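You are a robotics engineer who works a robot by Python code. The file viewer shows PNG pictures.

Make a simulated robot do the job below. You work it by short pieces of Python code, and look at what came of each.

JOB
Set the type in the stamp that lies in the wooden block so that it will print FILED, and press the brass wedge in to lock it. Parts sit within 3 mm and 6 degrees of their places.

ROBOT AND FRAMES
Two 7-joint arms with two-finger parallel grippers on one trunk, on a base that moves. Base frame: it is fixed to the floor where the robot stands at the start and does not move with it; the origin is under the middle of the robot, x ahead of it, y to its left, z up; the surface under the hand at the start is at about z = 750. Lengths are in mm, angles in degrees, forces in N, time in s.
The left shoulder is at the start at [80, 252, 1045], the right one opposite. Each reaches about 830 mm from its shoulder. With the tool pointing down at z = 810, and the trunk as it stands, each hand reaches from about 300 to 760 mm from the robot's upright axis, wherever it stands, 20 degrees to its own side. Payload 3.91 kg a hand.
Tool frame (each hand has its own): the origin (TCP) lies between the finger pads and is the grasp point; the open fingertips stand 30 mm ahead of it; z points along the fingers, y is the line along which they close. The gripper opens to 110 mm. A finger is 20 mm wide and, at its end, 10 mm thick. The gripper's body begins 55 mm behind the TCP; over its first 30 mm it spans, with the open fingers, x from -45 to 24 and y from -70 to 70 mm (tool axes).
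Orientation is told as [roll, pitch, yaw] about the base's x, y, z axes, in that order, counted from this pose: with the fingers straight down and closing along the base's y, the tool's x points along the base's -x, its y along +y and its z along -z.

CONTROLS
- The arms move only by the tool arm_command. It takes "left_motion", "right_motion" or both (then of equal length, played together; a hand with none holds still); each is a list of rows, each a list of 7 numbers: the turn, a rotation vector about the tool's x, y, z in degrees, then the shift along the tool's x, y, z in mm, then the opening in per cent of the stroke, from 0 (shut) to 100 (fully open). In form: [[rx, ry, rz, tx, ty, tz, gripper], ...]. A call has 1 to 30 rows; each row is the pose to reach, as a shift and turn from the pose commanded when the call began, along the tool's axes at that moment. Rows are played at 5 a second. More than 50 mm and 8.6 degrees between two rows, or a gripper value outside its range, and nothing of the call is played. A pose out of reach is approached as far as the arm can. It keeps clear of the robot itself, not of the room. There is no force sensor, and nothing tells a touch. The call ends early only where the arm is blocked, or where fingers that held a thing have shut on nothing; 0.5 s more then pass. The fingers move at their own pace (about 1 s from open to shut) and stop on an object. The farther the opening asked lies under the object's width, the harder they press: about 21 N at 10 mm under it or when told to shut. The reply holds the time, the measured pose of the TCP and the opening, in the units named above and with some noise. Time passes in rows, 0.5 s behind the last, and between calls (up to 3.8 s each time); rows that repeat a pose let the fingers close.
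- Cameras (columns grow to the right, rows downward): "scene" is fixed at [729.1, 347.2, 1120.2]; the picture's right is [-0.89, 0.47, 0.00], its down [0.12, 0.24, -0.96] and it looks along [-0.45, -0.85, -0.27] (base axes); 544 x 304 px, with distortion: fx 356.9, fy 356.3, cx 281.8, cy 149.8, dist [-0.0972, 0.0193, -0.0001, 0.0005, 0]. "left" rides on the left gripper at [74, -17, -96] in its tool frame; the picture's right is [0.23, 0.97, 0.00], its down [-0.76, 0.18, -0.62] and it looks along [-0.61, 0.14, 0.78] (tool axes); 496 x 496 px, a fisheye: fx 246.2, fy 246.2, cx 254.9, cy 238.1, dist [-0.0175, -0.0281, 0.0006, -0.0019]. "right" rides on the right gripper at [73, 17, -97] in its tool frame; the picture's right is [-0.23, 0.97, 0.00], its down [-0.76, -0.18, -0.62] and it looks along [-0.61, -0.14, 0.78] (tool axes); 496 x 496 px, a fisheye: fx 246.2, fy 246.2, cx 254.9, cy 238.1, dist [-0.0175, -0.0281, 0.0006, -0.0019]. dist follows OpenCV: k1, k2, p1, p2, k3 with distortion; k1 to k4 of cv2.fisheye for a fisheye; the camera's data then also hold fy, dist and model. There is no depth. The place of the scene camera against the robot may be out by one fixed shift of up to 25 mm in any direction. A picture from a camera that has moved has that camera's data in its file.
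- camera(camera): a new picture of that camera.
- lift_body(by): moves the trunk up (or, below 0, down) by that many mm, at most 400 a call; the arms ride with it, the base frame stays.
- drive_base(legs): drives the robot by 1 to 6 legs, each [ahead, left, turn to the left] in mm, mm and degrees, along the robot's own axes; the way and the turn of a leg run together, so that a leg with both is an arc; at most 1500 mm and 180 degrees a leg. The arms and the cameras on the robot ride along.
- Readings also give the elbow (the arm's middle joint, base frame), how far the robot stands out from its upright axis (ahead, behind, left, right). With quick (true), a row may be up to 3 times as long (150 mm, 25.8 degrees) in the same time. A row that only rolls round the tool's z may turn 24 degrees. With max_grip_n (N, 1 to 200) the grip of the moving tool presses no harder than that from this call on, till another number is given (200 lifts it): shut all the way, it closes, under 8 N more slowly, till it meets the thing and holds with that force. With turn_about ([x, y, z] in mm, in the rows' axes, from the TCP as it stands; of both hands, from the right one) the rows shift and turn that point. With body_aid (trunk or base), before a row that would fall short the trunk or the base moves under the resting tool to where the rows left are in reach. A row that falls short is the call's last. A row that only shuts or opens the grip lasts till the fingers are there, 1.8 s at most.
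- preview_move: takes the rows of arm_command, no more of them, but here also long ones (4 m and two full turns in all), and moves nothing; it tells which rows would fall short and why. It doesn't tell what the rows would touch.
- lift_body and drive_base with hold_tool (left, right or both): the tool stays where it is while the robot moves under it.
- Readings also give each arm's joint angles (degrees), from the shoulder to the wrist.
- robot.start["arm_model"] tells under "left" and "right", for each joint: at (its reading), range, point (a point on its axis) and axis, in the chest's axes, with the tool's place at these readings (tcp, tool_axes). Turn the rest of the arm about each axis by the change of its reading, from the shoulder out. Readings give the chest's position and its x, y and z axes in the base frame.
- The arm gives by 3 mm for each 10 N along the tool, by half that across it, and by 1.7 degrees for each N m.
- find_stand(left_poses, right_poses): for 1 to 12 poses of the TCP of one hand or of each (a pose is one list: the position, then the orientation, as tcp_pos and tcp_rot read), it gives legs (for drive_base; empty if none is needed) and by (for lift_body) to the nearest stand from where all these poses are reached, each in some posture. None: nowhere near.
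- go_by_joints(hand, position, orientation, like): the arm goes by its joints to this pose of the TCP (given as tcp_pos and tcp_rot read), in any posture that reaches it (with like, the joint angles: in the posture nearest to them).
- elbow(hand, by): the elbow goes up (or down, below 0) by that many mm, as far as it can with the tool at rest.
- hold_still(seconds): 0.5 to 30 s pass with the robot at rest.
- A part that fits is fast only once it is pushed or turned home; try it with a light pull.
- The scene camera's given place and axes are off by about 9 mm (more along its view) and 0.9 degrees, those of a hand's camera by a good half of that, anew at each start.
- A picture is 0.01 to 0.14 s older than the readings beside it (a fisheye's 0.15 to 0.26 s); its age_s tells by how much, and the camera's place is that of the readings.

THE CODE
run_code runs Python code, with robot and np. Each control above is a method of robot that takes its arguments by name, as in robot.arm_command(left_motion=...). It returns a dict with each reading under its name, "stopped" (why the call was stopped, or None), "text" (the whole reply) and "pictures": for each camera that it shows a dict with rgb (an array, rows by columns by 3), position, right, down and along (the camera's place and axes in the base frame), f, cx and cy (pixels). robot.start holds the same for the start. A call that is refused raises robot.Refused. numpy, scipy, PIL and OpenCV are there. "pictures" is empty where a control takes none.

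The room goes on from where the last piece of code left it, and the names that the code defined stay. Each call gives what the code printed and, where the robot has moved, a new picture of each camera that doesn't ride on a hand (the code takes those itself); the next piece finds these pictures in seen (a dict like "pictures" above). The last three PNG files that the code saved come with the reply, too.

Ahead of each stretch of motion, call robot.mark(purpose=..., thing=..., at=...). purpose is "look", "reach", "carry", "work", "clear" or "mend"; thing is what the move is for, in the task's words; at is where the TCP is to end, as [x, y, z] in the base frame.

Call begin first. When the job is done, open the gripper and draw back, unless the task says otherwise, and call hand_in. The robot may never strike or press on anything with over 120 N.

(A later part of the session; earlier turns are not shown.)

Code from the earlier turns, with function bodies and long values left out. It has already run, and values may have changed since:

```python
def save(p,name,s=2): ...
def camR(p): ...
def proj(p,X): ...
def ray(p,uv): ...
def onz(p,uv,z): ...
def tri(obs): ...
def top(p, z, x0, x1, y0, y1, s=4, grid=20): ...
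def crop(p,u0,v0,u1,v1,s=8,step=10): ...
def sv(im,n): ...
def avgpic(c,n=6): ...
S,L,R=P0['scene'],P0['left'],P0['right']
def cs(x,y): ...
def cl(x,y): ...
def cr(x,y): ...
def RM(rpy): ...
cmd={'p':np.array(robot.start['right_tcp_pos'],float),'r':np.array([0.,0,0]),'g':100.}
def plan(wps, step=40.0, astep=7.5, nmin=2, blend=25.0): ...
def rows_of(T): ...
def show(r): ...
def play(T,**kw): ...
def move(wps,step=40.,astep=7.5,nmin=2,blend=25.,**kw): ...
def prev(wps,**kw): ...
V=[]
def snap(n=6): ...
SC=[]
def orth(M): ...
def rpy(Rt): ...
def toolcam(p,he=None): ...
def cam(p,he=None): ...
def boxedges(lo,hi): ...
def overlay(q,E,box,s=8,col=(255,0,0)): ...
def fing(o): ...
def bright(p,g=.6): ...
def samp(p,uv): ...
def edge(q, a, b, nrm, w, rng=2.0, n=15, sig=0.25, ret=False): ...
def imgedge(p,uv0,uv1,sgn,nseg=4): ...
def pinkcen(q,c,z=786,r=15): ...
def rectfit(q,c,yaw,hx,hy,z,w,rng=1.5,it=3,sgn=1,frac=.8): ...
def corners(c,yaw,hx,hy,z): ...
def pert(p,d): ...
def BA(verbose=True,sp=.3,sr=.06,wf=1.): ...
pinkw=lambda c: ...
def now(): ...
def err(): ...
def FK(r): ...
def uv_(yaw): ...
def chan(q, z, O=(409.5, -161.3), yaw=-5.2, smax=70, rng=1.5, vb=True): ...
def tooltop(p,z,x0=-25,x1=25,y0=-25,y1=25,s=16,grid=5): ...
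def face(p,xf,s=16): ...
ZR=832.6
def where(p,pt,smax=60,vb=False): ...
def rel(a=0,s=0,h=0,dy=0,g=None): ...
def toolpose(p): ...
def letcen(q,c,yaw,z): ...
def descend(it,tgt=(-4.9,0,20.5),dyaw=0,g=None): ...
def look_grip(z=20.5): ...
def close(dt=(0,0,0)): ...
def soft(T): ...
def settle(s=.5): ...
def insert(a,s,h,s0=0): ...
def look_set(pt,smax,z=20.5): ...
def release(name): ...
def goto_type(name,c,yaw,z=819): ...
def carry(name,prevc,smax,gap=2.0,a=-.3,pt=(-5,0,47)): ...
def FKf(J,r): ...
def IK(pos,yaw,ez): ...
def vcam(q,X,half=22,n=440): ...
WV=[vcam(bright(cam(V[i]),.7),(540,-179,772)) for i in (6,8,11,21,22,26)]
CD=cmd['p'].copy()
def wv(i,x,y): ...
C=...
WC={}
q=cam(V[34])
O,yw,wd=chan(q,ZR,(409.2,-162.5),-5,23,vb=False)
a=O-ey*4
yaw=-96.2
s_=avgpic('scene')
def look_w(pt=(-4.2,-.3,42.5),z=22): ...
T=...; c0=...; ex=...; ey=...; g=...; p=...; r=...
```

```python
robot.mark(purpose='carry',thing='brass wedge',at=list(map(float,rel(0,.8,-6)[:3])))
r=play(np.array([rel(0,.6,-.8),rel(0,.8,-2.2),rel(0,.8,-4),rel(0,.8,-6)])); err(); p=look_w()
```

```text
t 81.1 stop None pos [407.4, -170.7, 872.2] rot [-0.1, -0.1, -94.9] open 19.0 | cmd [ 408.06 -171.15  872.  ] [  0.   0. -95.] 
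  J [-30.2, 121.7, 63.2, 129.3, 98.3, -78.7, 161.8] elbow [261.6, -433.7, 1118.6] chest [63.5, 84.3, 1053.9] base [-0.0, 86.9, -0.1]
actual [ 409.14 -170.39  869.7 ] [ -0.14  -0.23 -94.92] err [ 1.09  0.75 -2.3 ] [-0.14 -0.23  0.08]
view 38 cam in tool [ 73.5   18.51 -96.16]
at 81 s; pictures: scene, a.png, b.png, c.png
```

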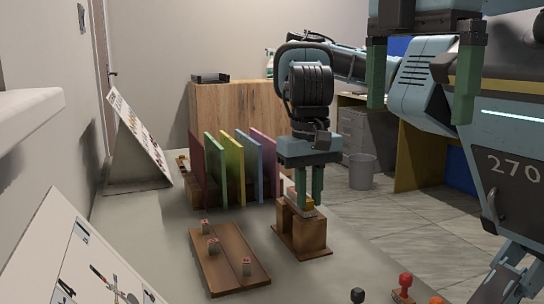

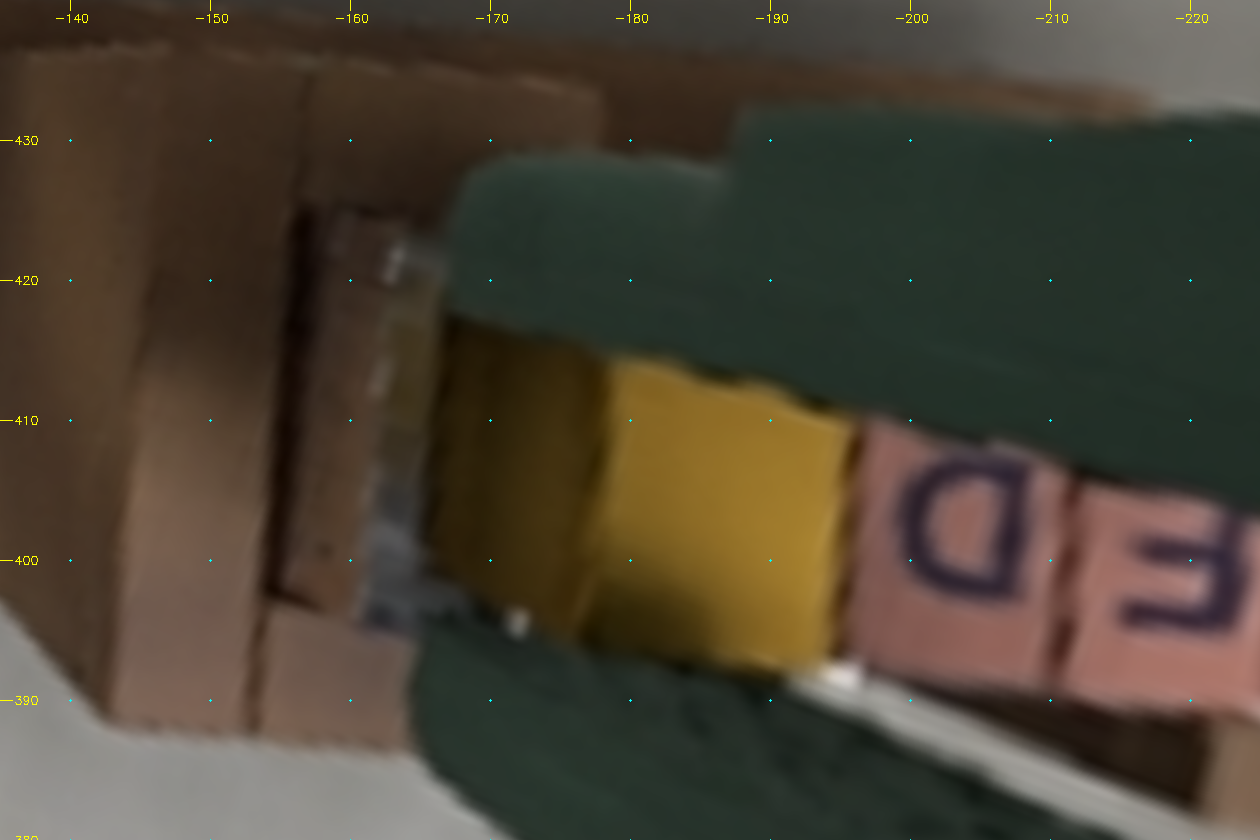

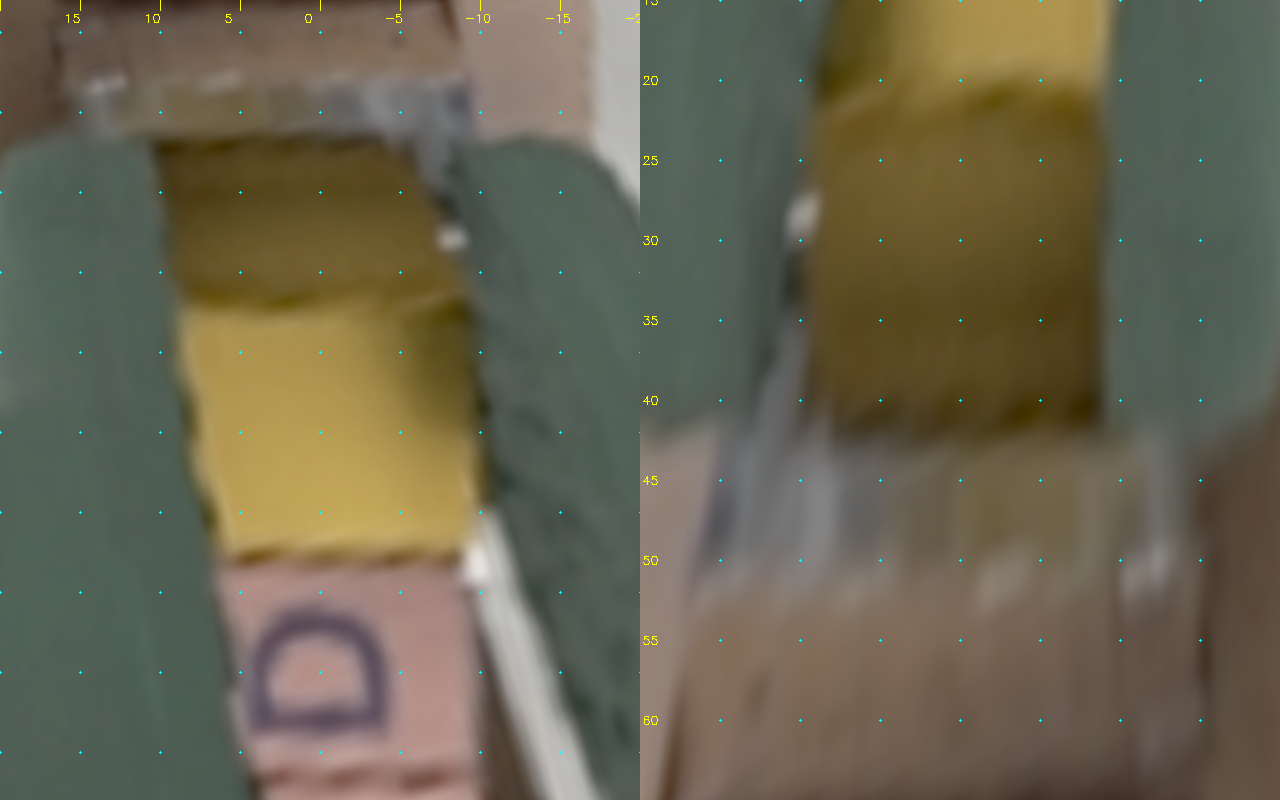

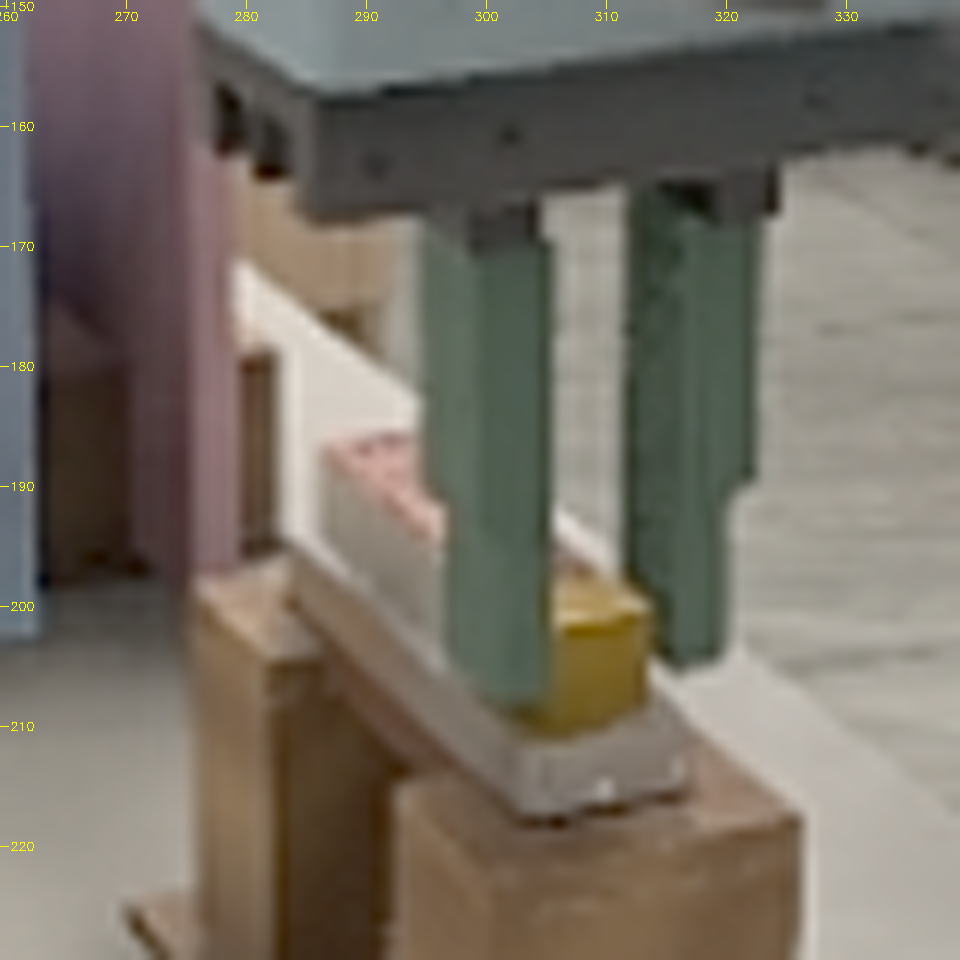

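```python
robot.mark(purpose='work',thing='brass wedge',at=list(map(float,rel(0,-.9,-6)[:3])))
r=play(np.array([rel(0,-.6,-.8),rel(0,-.9,-2.2),rel(0,-.9,-4),rel(0,-.9,-6),rel(0,-.9,-8)])); err(); p=look_w()
```

```text
t 82.4 stop None pos [408.0, -169.3, 866.5] rot [-0.1, -0.3, -94.9] open 19.0 | cmd [ 408.13 -170.25  864.  ] [  0.   0. -95.] 
  J [-30.6, 122.1, 62.7, 129.3, 97.6, -78.1, 162.2] elbow [263.5, -436.0, 1116.3] chest [62.1, 84.3, 1052.7] base [-0.0, 86.8, -0.1]
actual [ 408.83 -169.06  866.  ] [ -0.08  -0.39 -95.  ] err [0.69 1.19 2.  ] [-0.08 -0.39  0.  ]
view 39 cam in tool [ 73.27  17.59 -98.22]
at 82 s; pictures: scene, a.png, b.png, c.png
```

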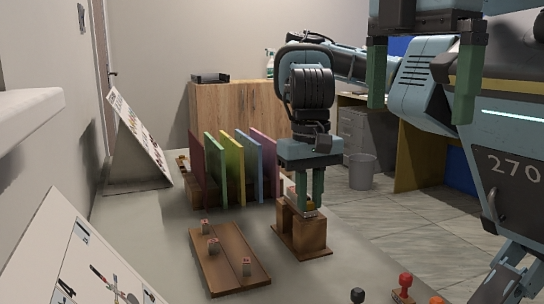

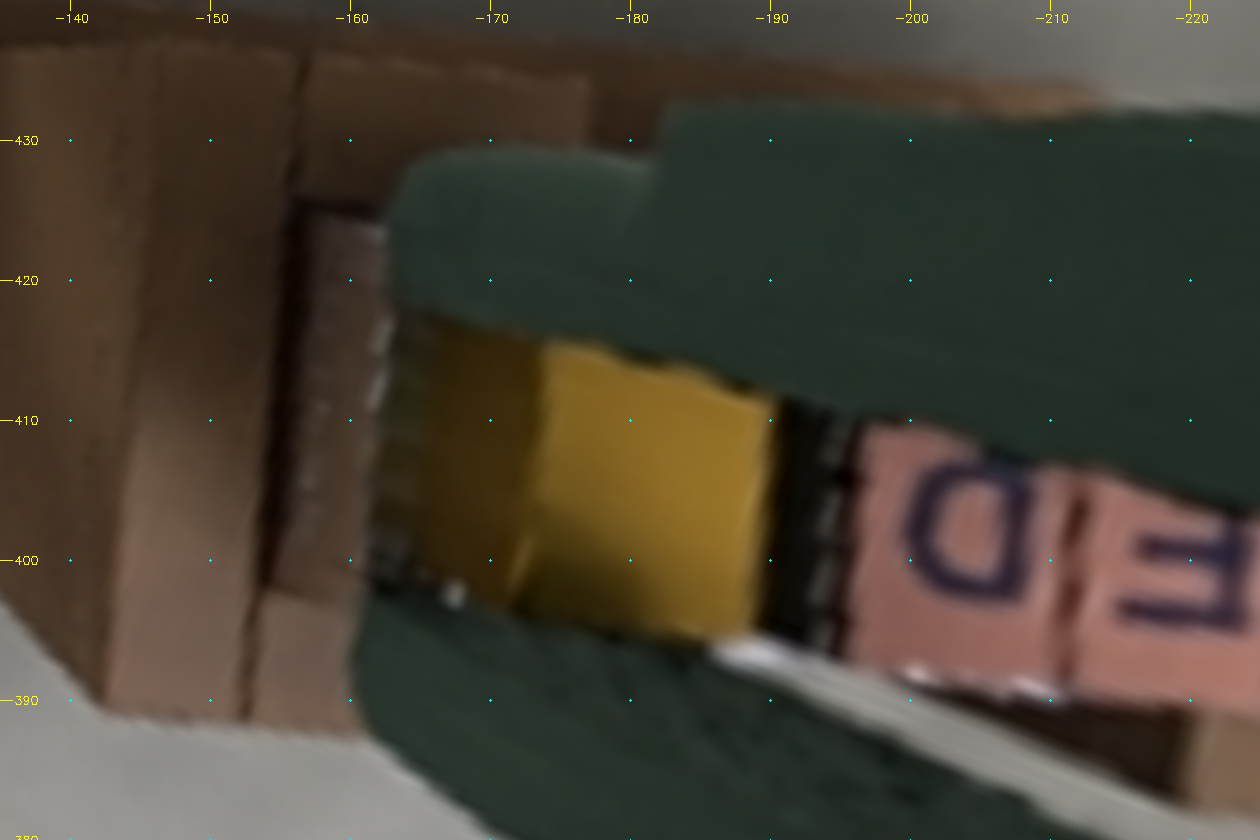

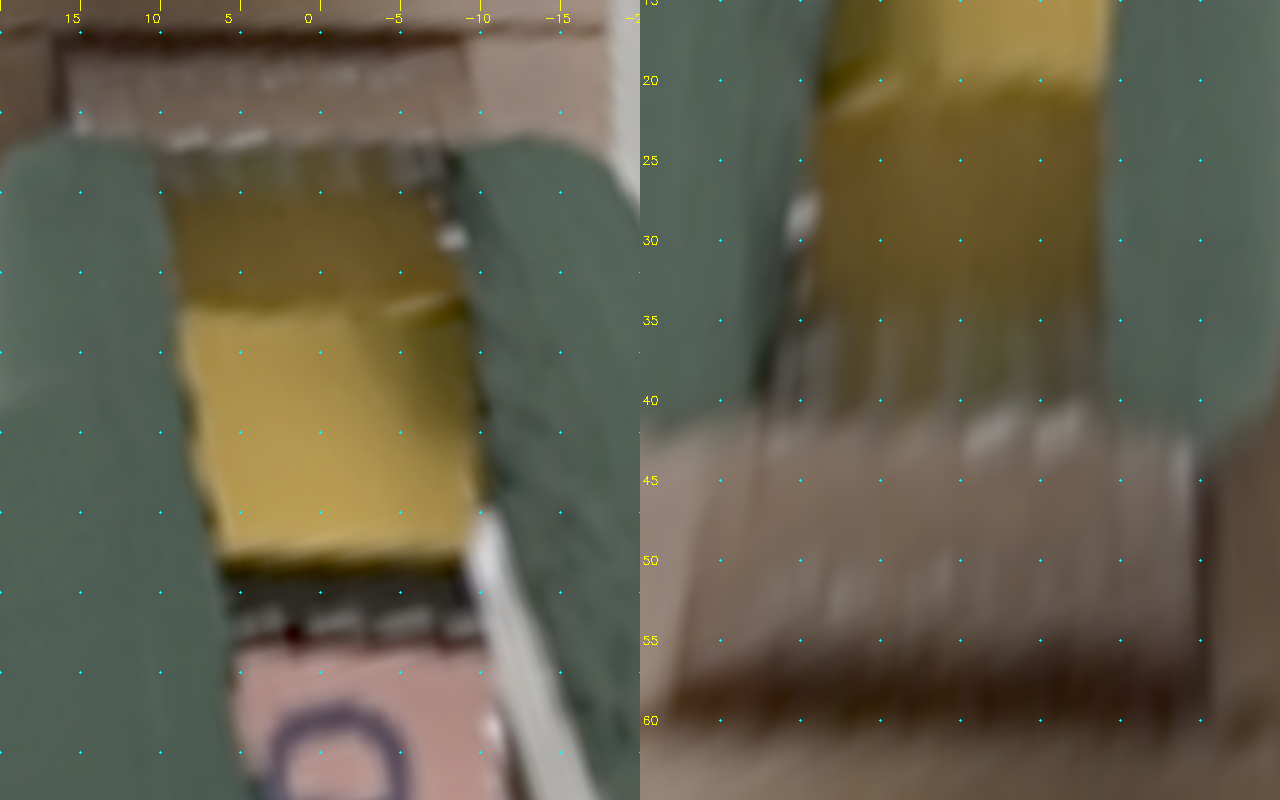

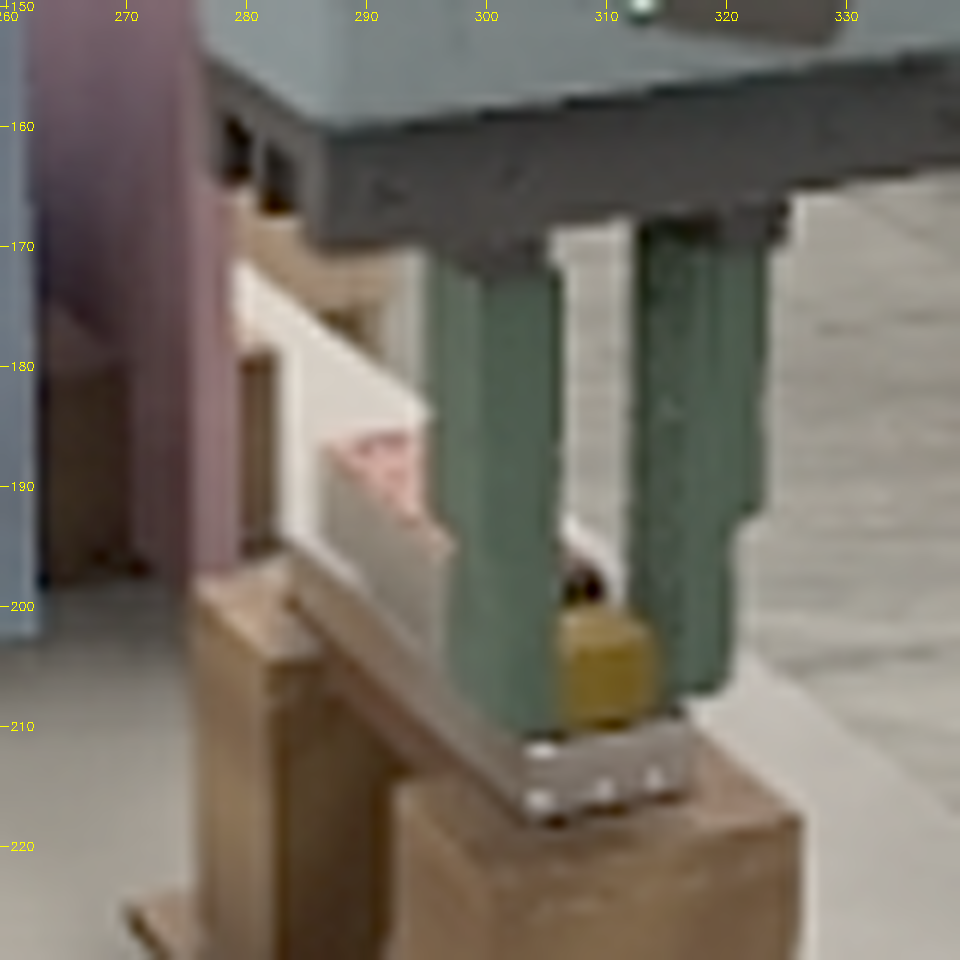

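```python
r=play(np.array([rel(0,0,-2),rel(0,0,-4),rel(0,0,-6),rel(0,0,-7)])); err(); p=look_w()
```

```text
t 83.5 stop None pos [408.2, -168.6, 865.2] rot [0.3, -0.4, -94.8] open 20.1 | cmd [ 408.13 -170.25  857.  ] [  0.   0. -95.] 
  J [-30.8, 122.3, 62.4, 129.4, 97.0, -77.7, 162.5] elbow [266.1, -434.9, 1120.9] chest [62.9, 85.8, 1054.1] base [-0.0, 86.9, -0.1]
actual [ 408.14 -169.71  865.24] [  0.19  -0.49 -94.86] err [0.   0.54 8.24] [ 0.19 -0.49  0.14]
view 40 cam in tool [ 71.85  17.01 -98.72]
at 84 s; pictures: scene, a.png, b.png, c.png
```

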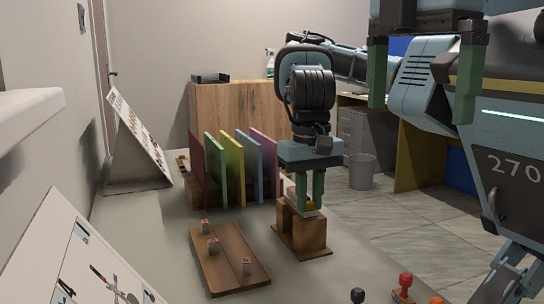

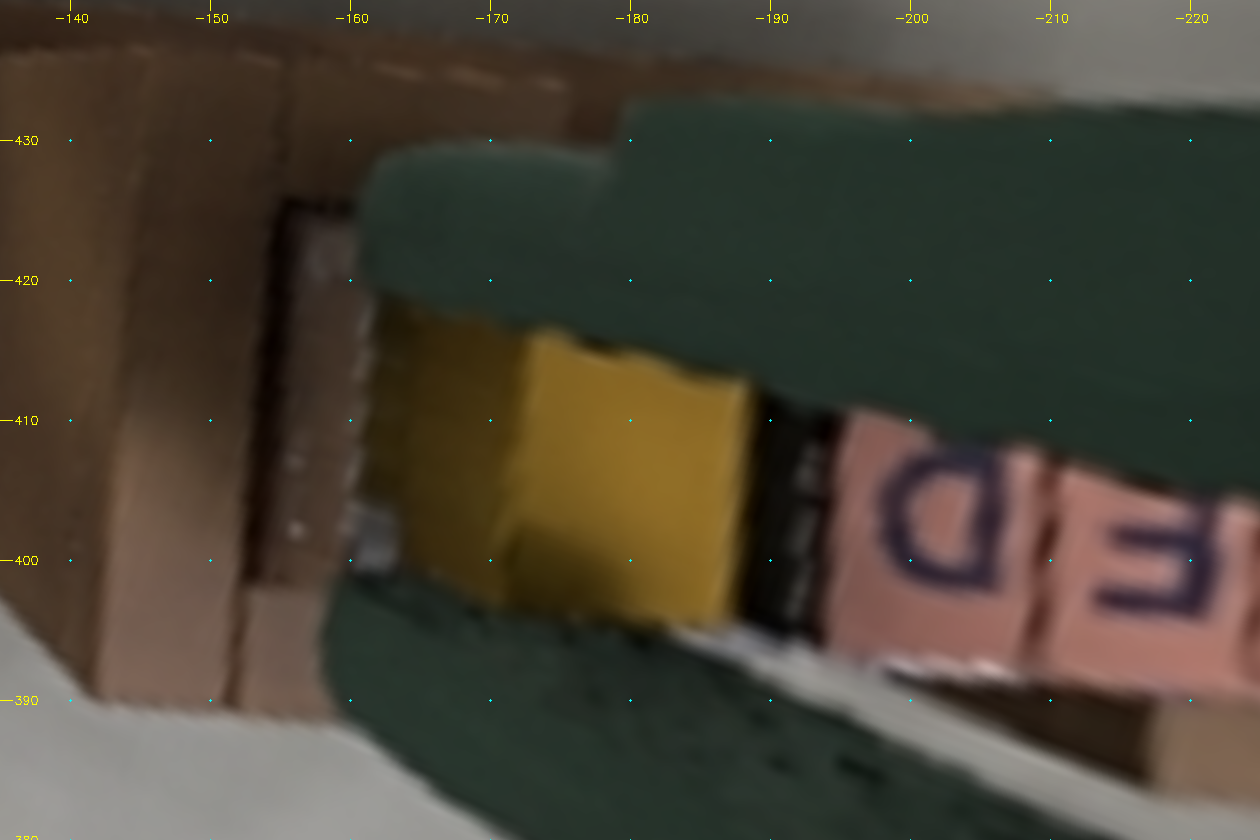

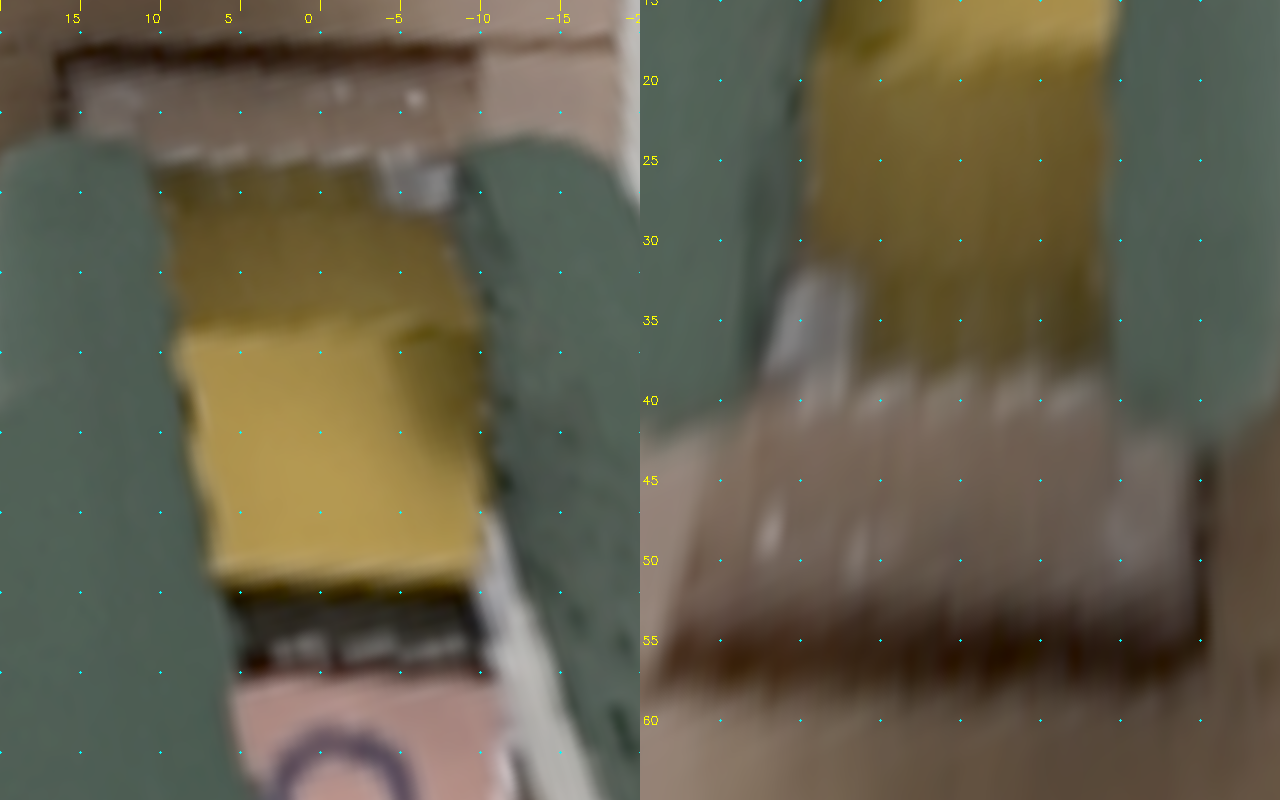

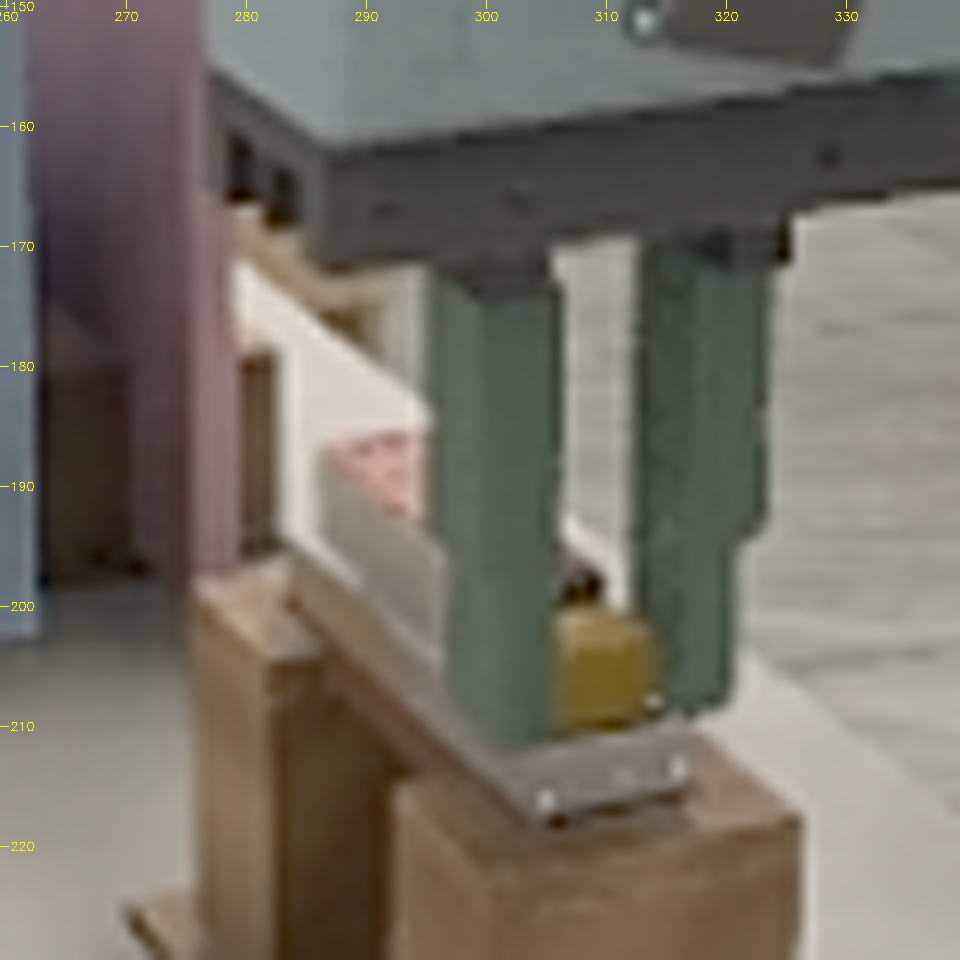

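```python
robot.mark(purpose='work',thing='brass wedge',at=list(map(float,rel(0,0,11.5)[:3])))
r=play(np.array([rel(0,0,4),rel(0,0,7.5),rel(0,0,9.5),rel(0,0,11.5)])); err(); p=look_w()
```

```text
t 84.8 stop None pos [407.5, -169.1, 868.1] rot [0.0, -0.1, -94.9] open 19.2 | cmd [ 408.13 -170.25  868.5 ] [  0.   0. -95.] 
  J [-30.1, 122.1, 62.4, 129.4, 97.9, -77.8, 162.2] elbow [265.9, -435.3, 1117.9] chest [63.3, 85.1, 1053.9] base [-0.0, 86.9, -0.1]
actual [ 409.35 -168.84  867.09] [ -0.2   -0.12 -94.84] err [ 1.22  1.41 -1.41] [-0.2  -0.12  0.16]
view 41 cam in tool [ 73.3   18.79 -97.73]
at 85 s; pictures: scene, a.png, b.png, c.png
```

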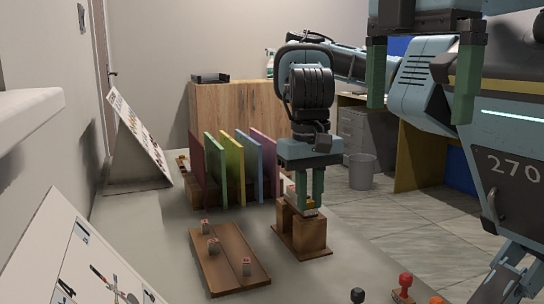

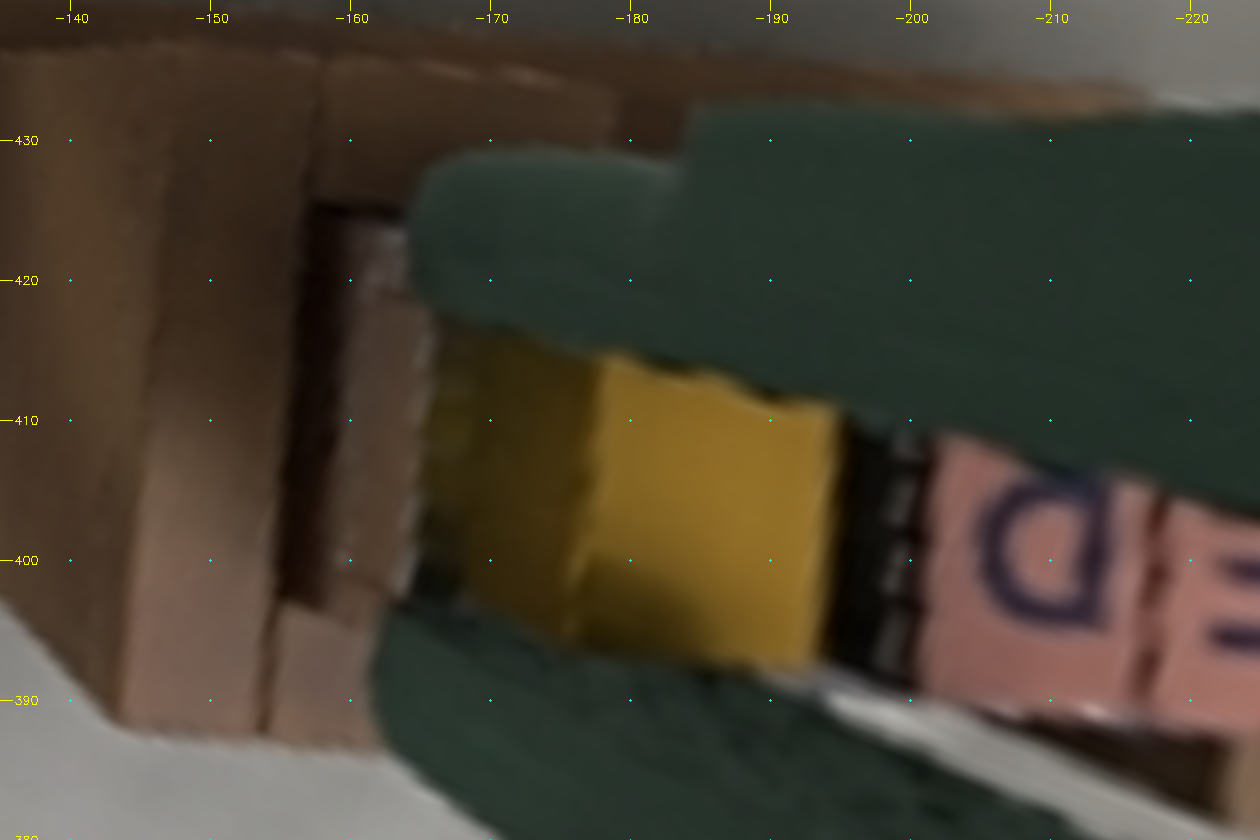

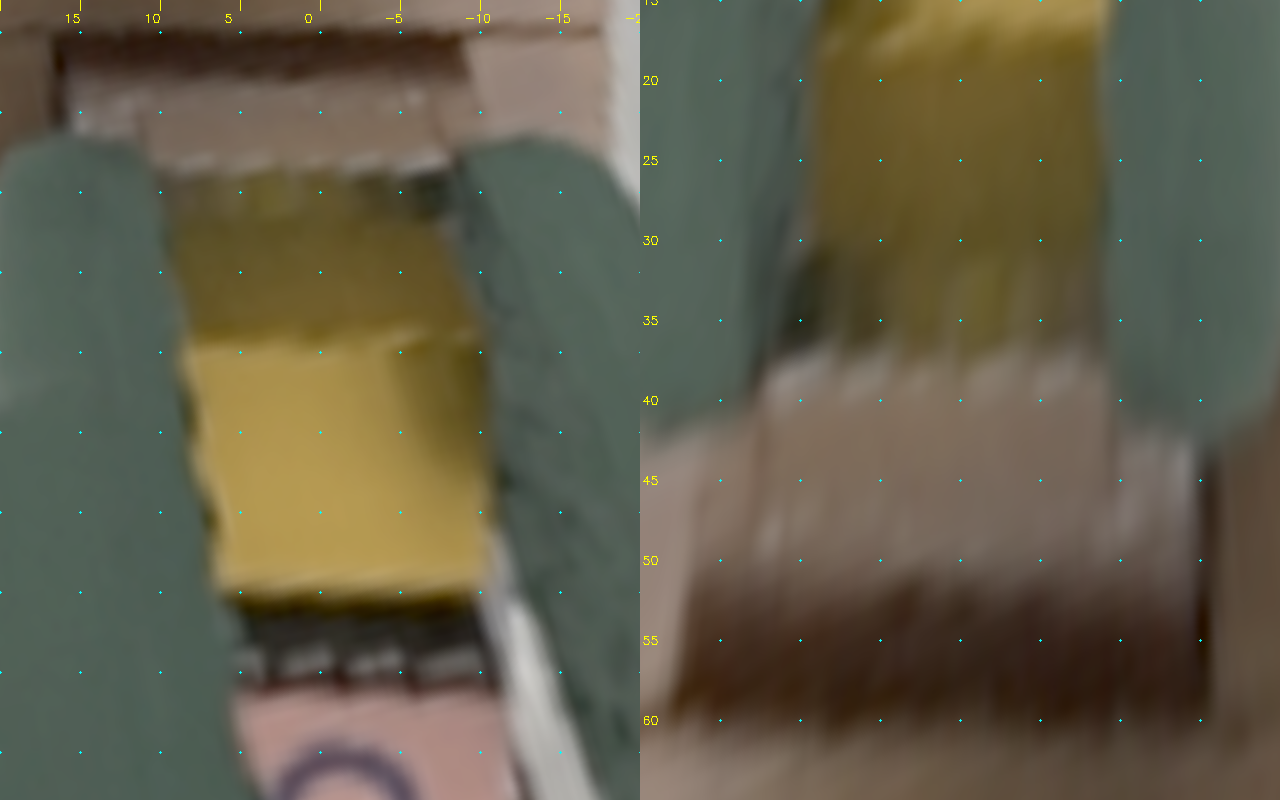

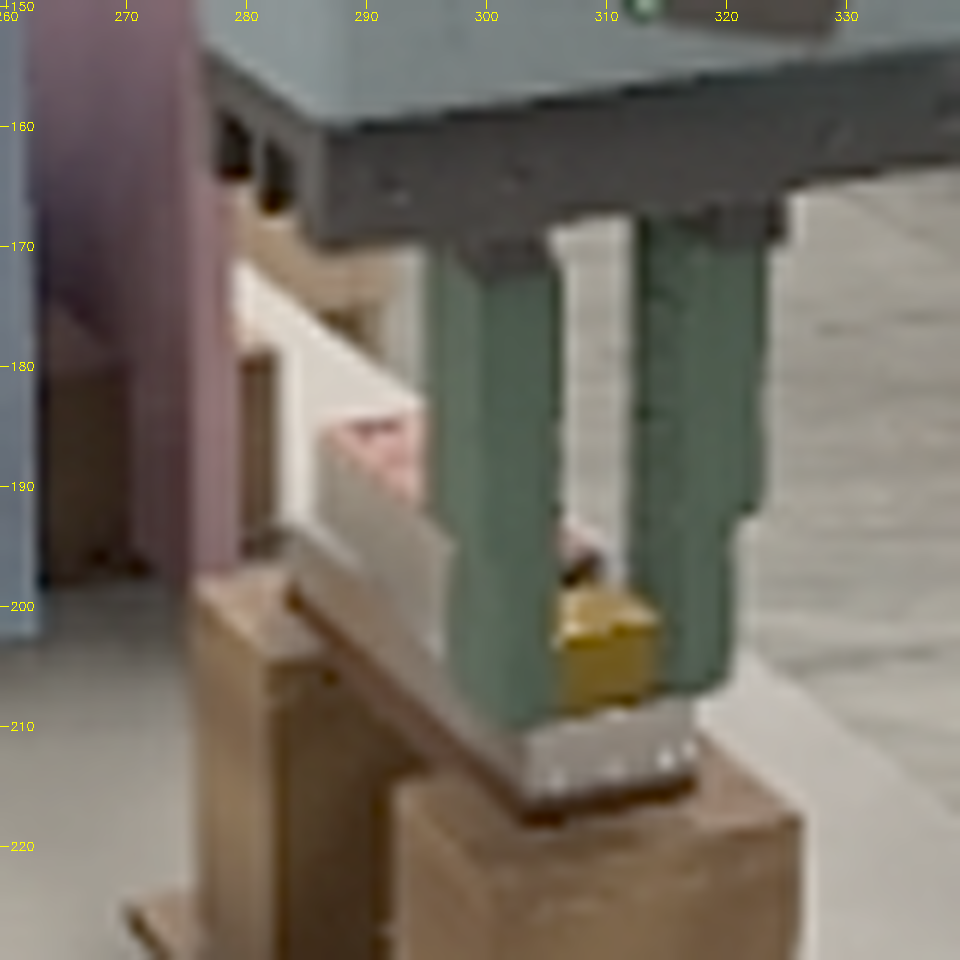

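```python
robot.mark(purpose='work',thing='brass wedge',at=list(map(float,rel(0,0,-5)[:3])))
r=play(np.array([rel(0,0,-2),rel(0,0,-4),rel(0,0,-5)]))
c0=cmd['p'].copy()
robot.mark(purpose='clear',thing='brass wedge',at=[388,-275,975])
r=play(np.array([rel(0,0,.8,g=32)]))
r=play(soft(plan([(c0[0],c0[1]+.5,915,-95,45),(388,-275,975,-95,80)],step=30,blend=18)))
p=snap(); q=cam(p)
sv(top(q,850.5,370,440,-275,-145,10,0),'a.png'); save(p,'b.png',2)
s_=avgpic('scene'); sv(np.vstack([crop(S,170,120,460,304,4),crop(s_,170,120,460,304,4)]),'c.png')
```

```text
t 85.6 stop None pos [408.8, -169.2, 864.9] rot [0.1, -0.2, -94.9] open 19.2 | cmd [ 408.13 -170.25  863.5 ] [  0.   0. -95.] 
  J [-30.4, 122.3, 62.0, 129.2, 97.3, -77.4, 162.2] elbow [269.6, -434.0, 1120.2] chest [63.3, 85.3, 1054.3] base [-0.0, 86.9, -0.1]
t 86.2 stop None pos [408.8, -169.1, 863.2] rot [0.0, -0.2, -94.9] open 32.0 | cmd [ 408.13 -170.25  864.3 ] [  0.   0. -95.] 
  J [-30.5, 122.4, 61.9, 129.2, 97.3, -77.4, 162.3] elbow [269.6, -434.0, 1120.2] chest [62.8, 84.6, 1053.6] base [0.1, 86.8, -0.1]
t 88.7 stop None pos [387.8, -274.5, 975.5] rot [0.1, -0.2, -94.8] open 80.3 | cmd [ 388. -275.  975.] [  0.   0. -95.] 
  J [-15.7, 104.0, 68.3, 125.6, 108.2, -99.4, 143.9] elbow [168.1, -483.1, 1106.1] chest [62.6, 84.7, 1054.1] base [-0.0, 86.9, -0.1]
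view 42 cam in tool [ 72.19  16.56 -97.12]
at 89 s; pictures: scene, a.png, b.png, c.png
```

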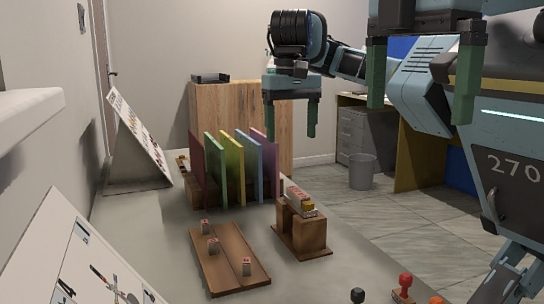

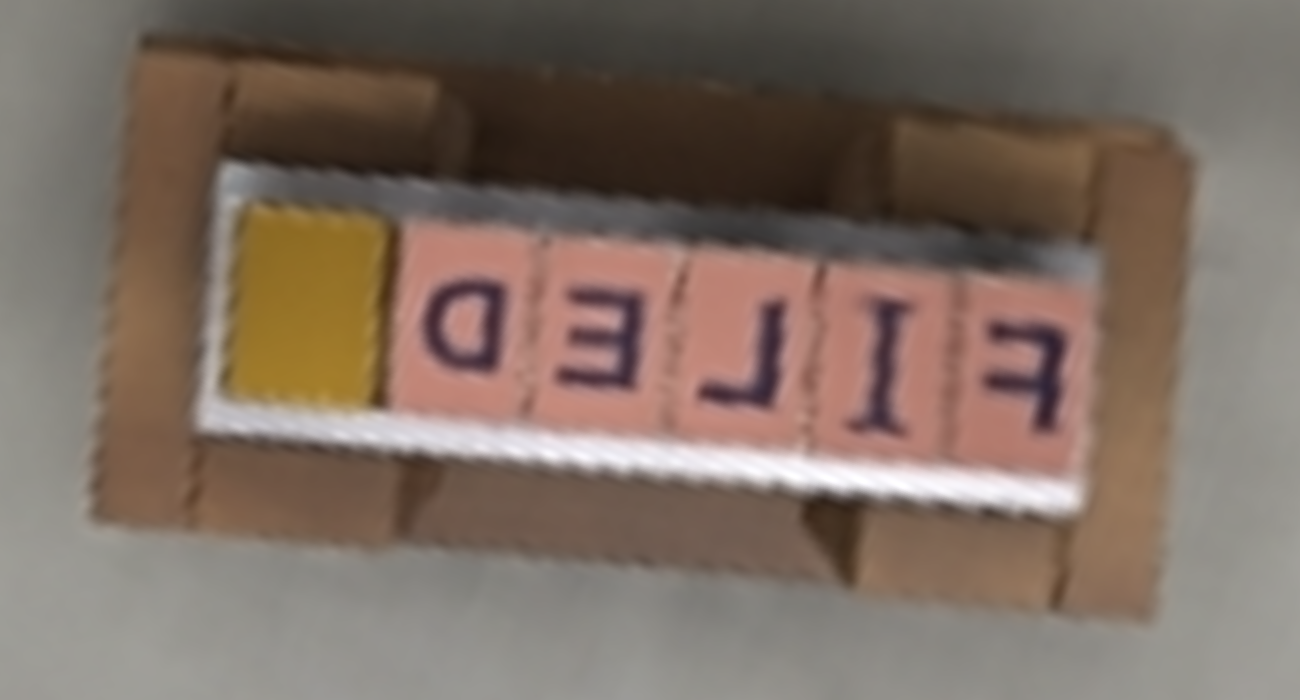

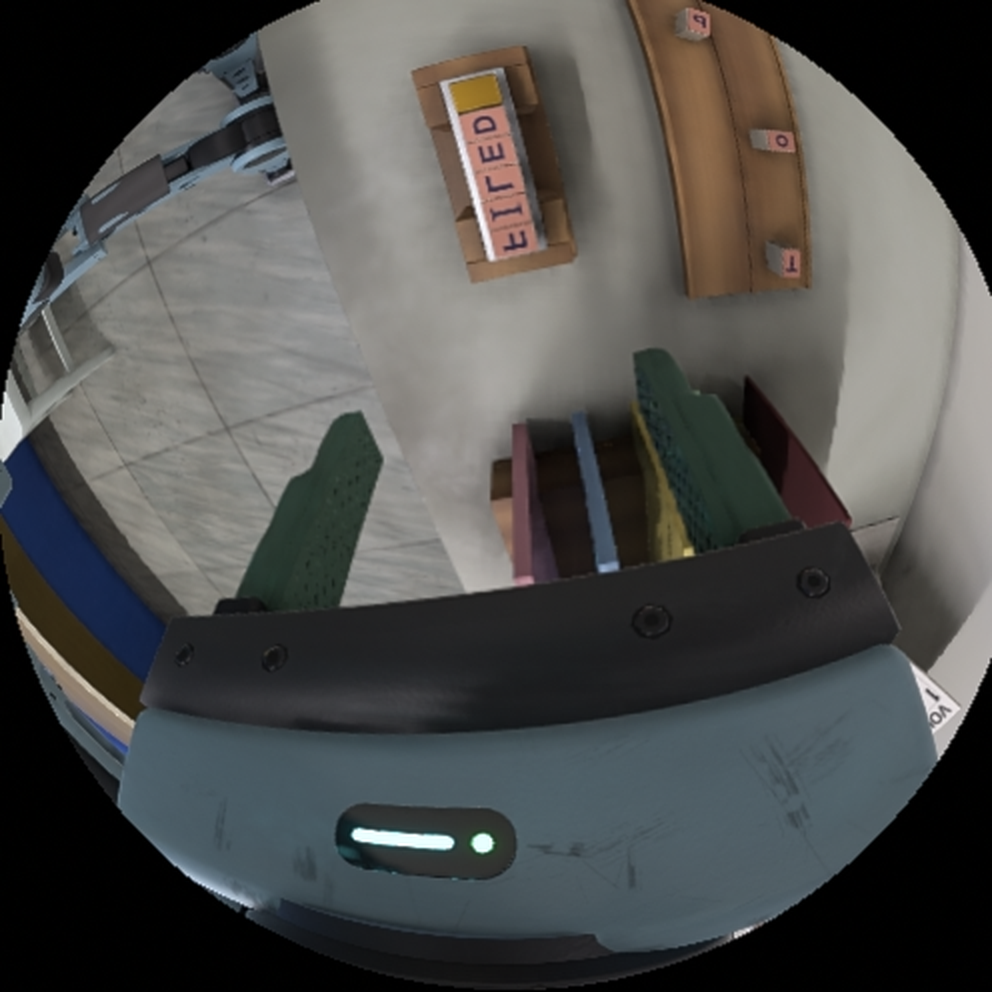

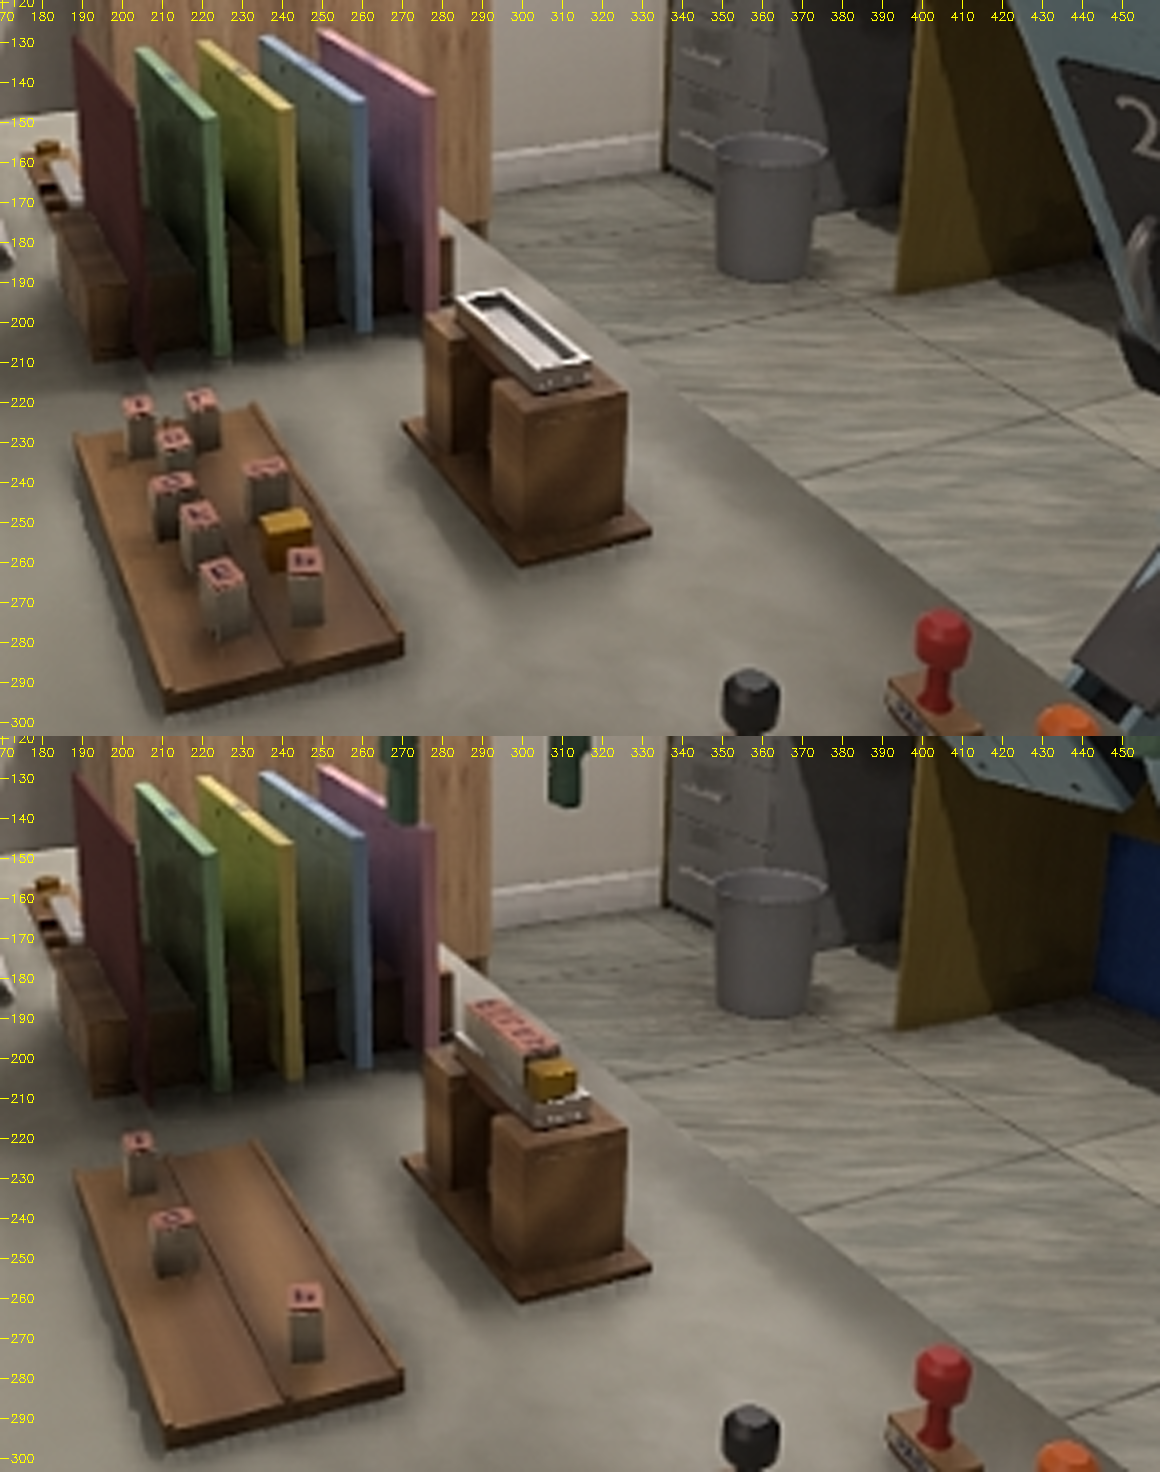

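Request:
hand_in()

```text
Handed in.
```

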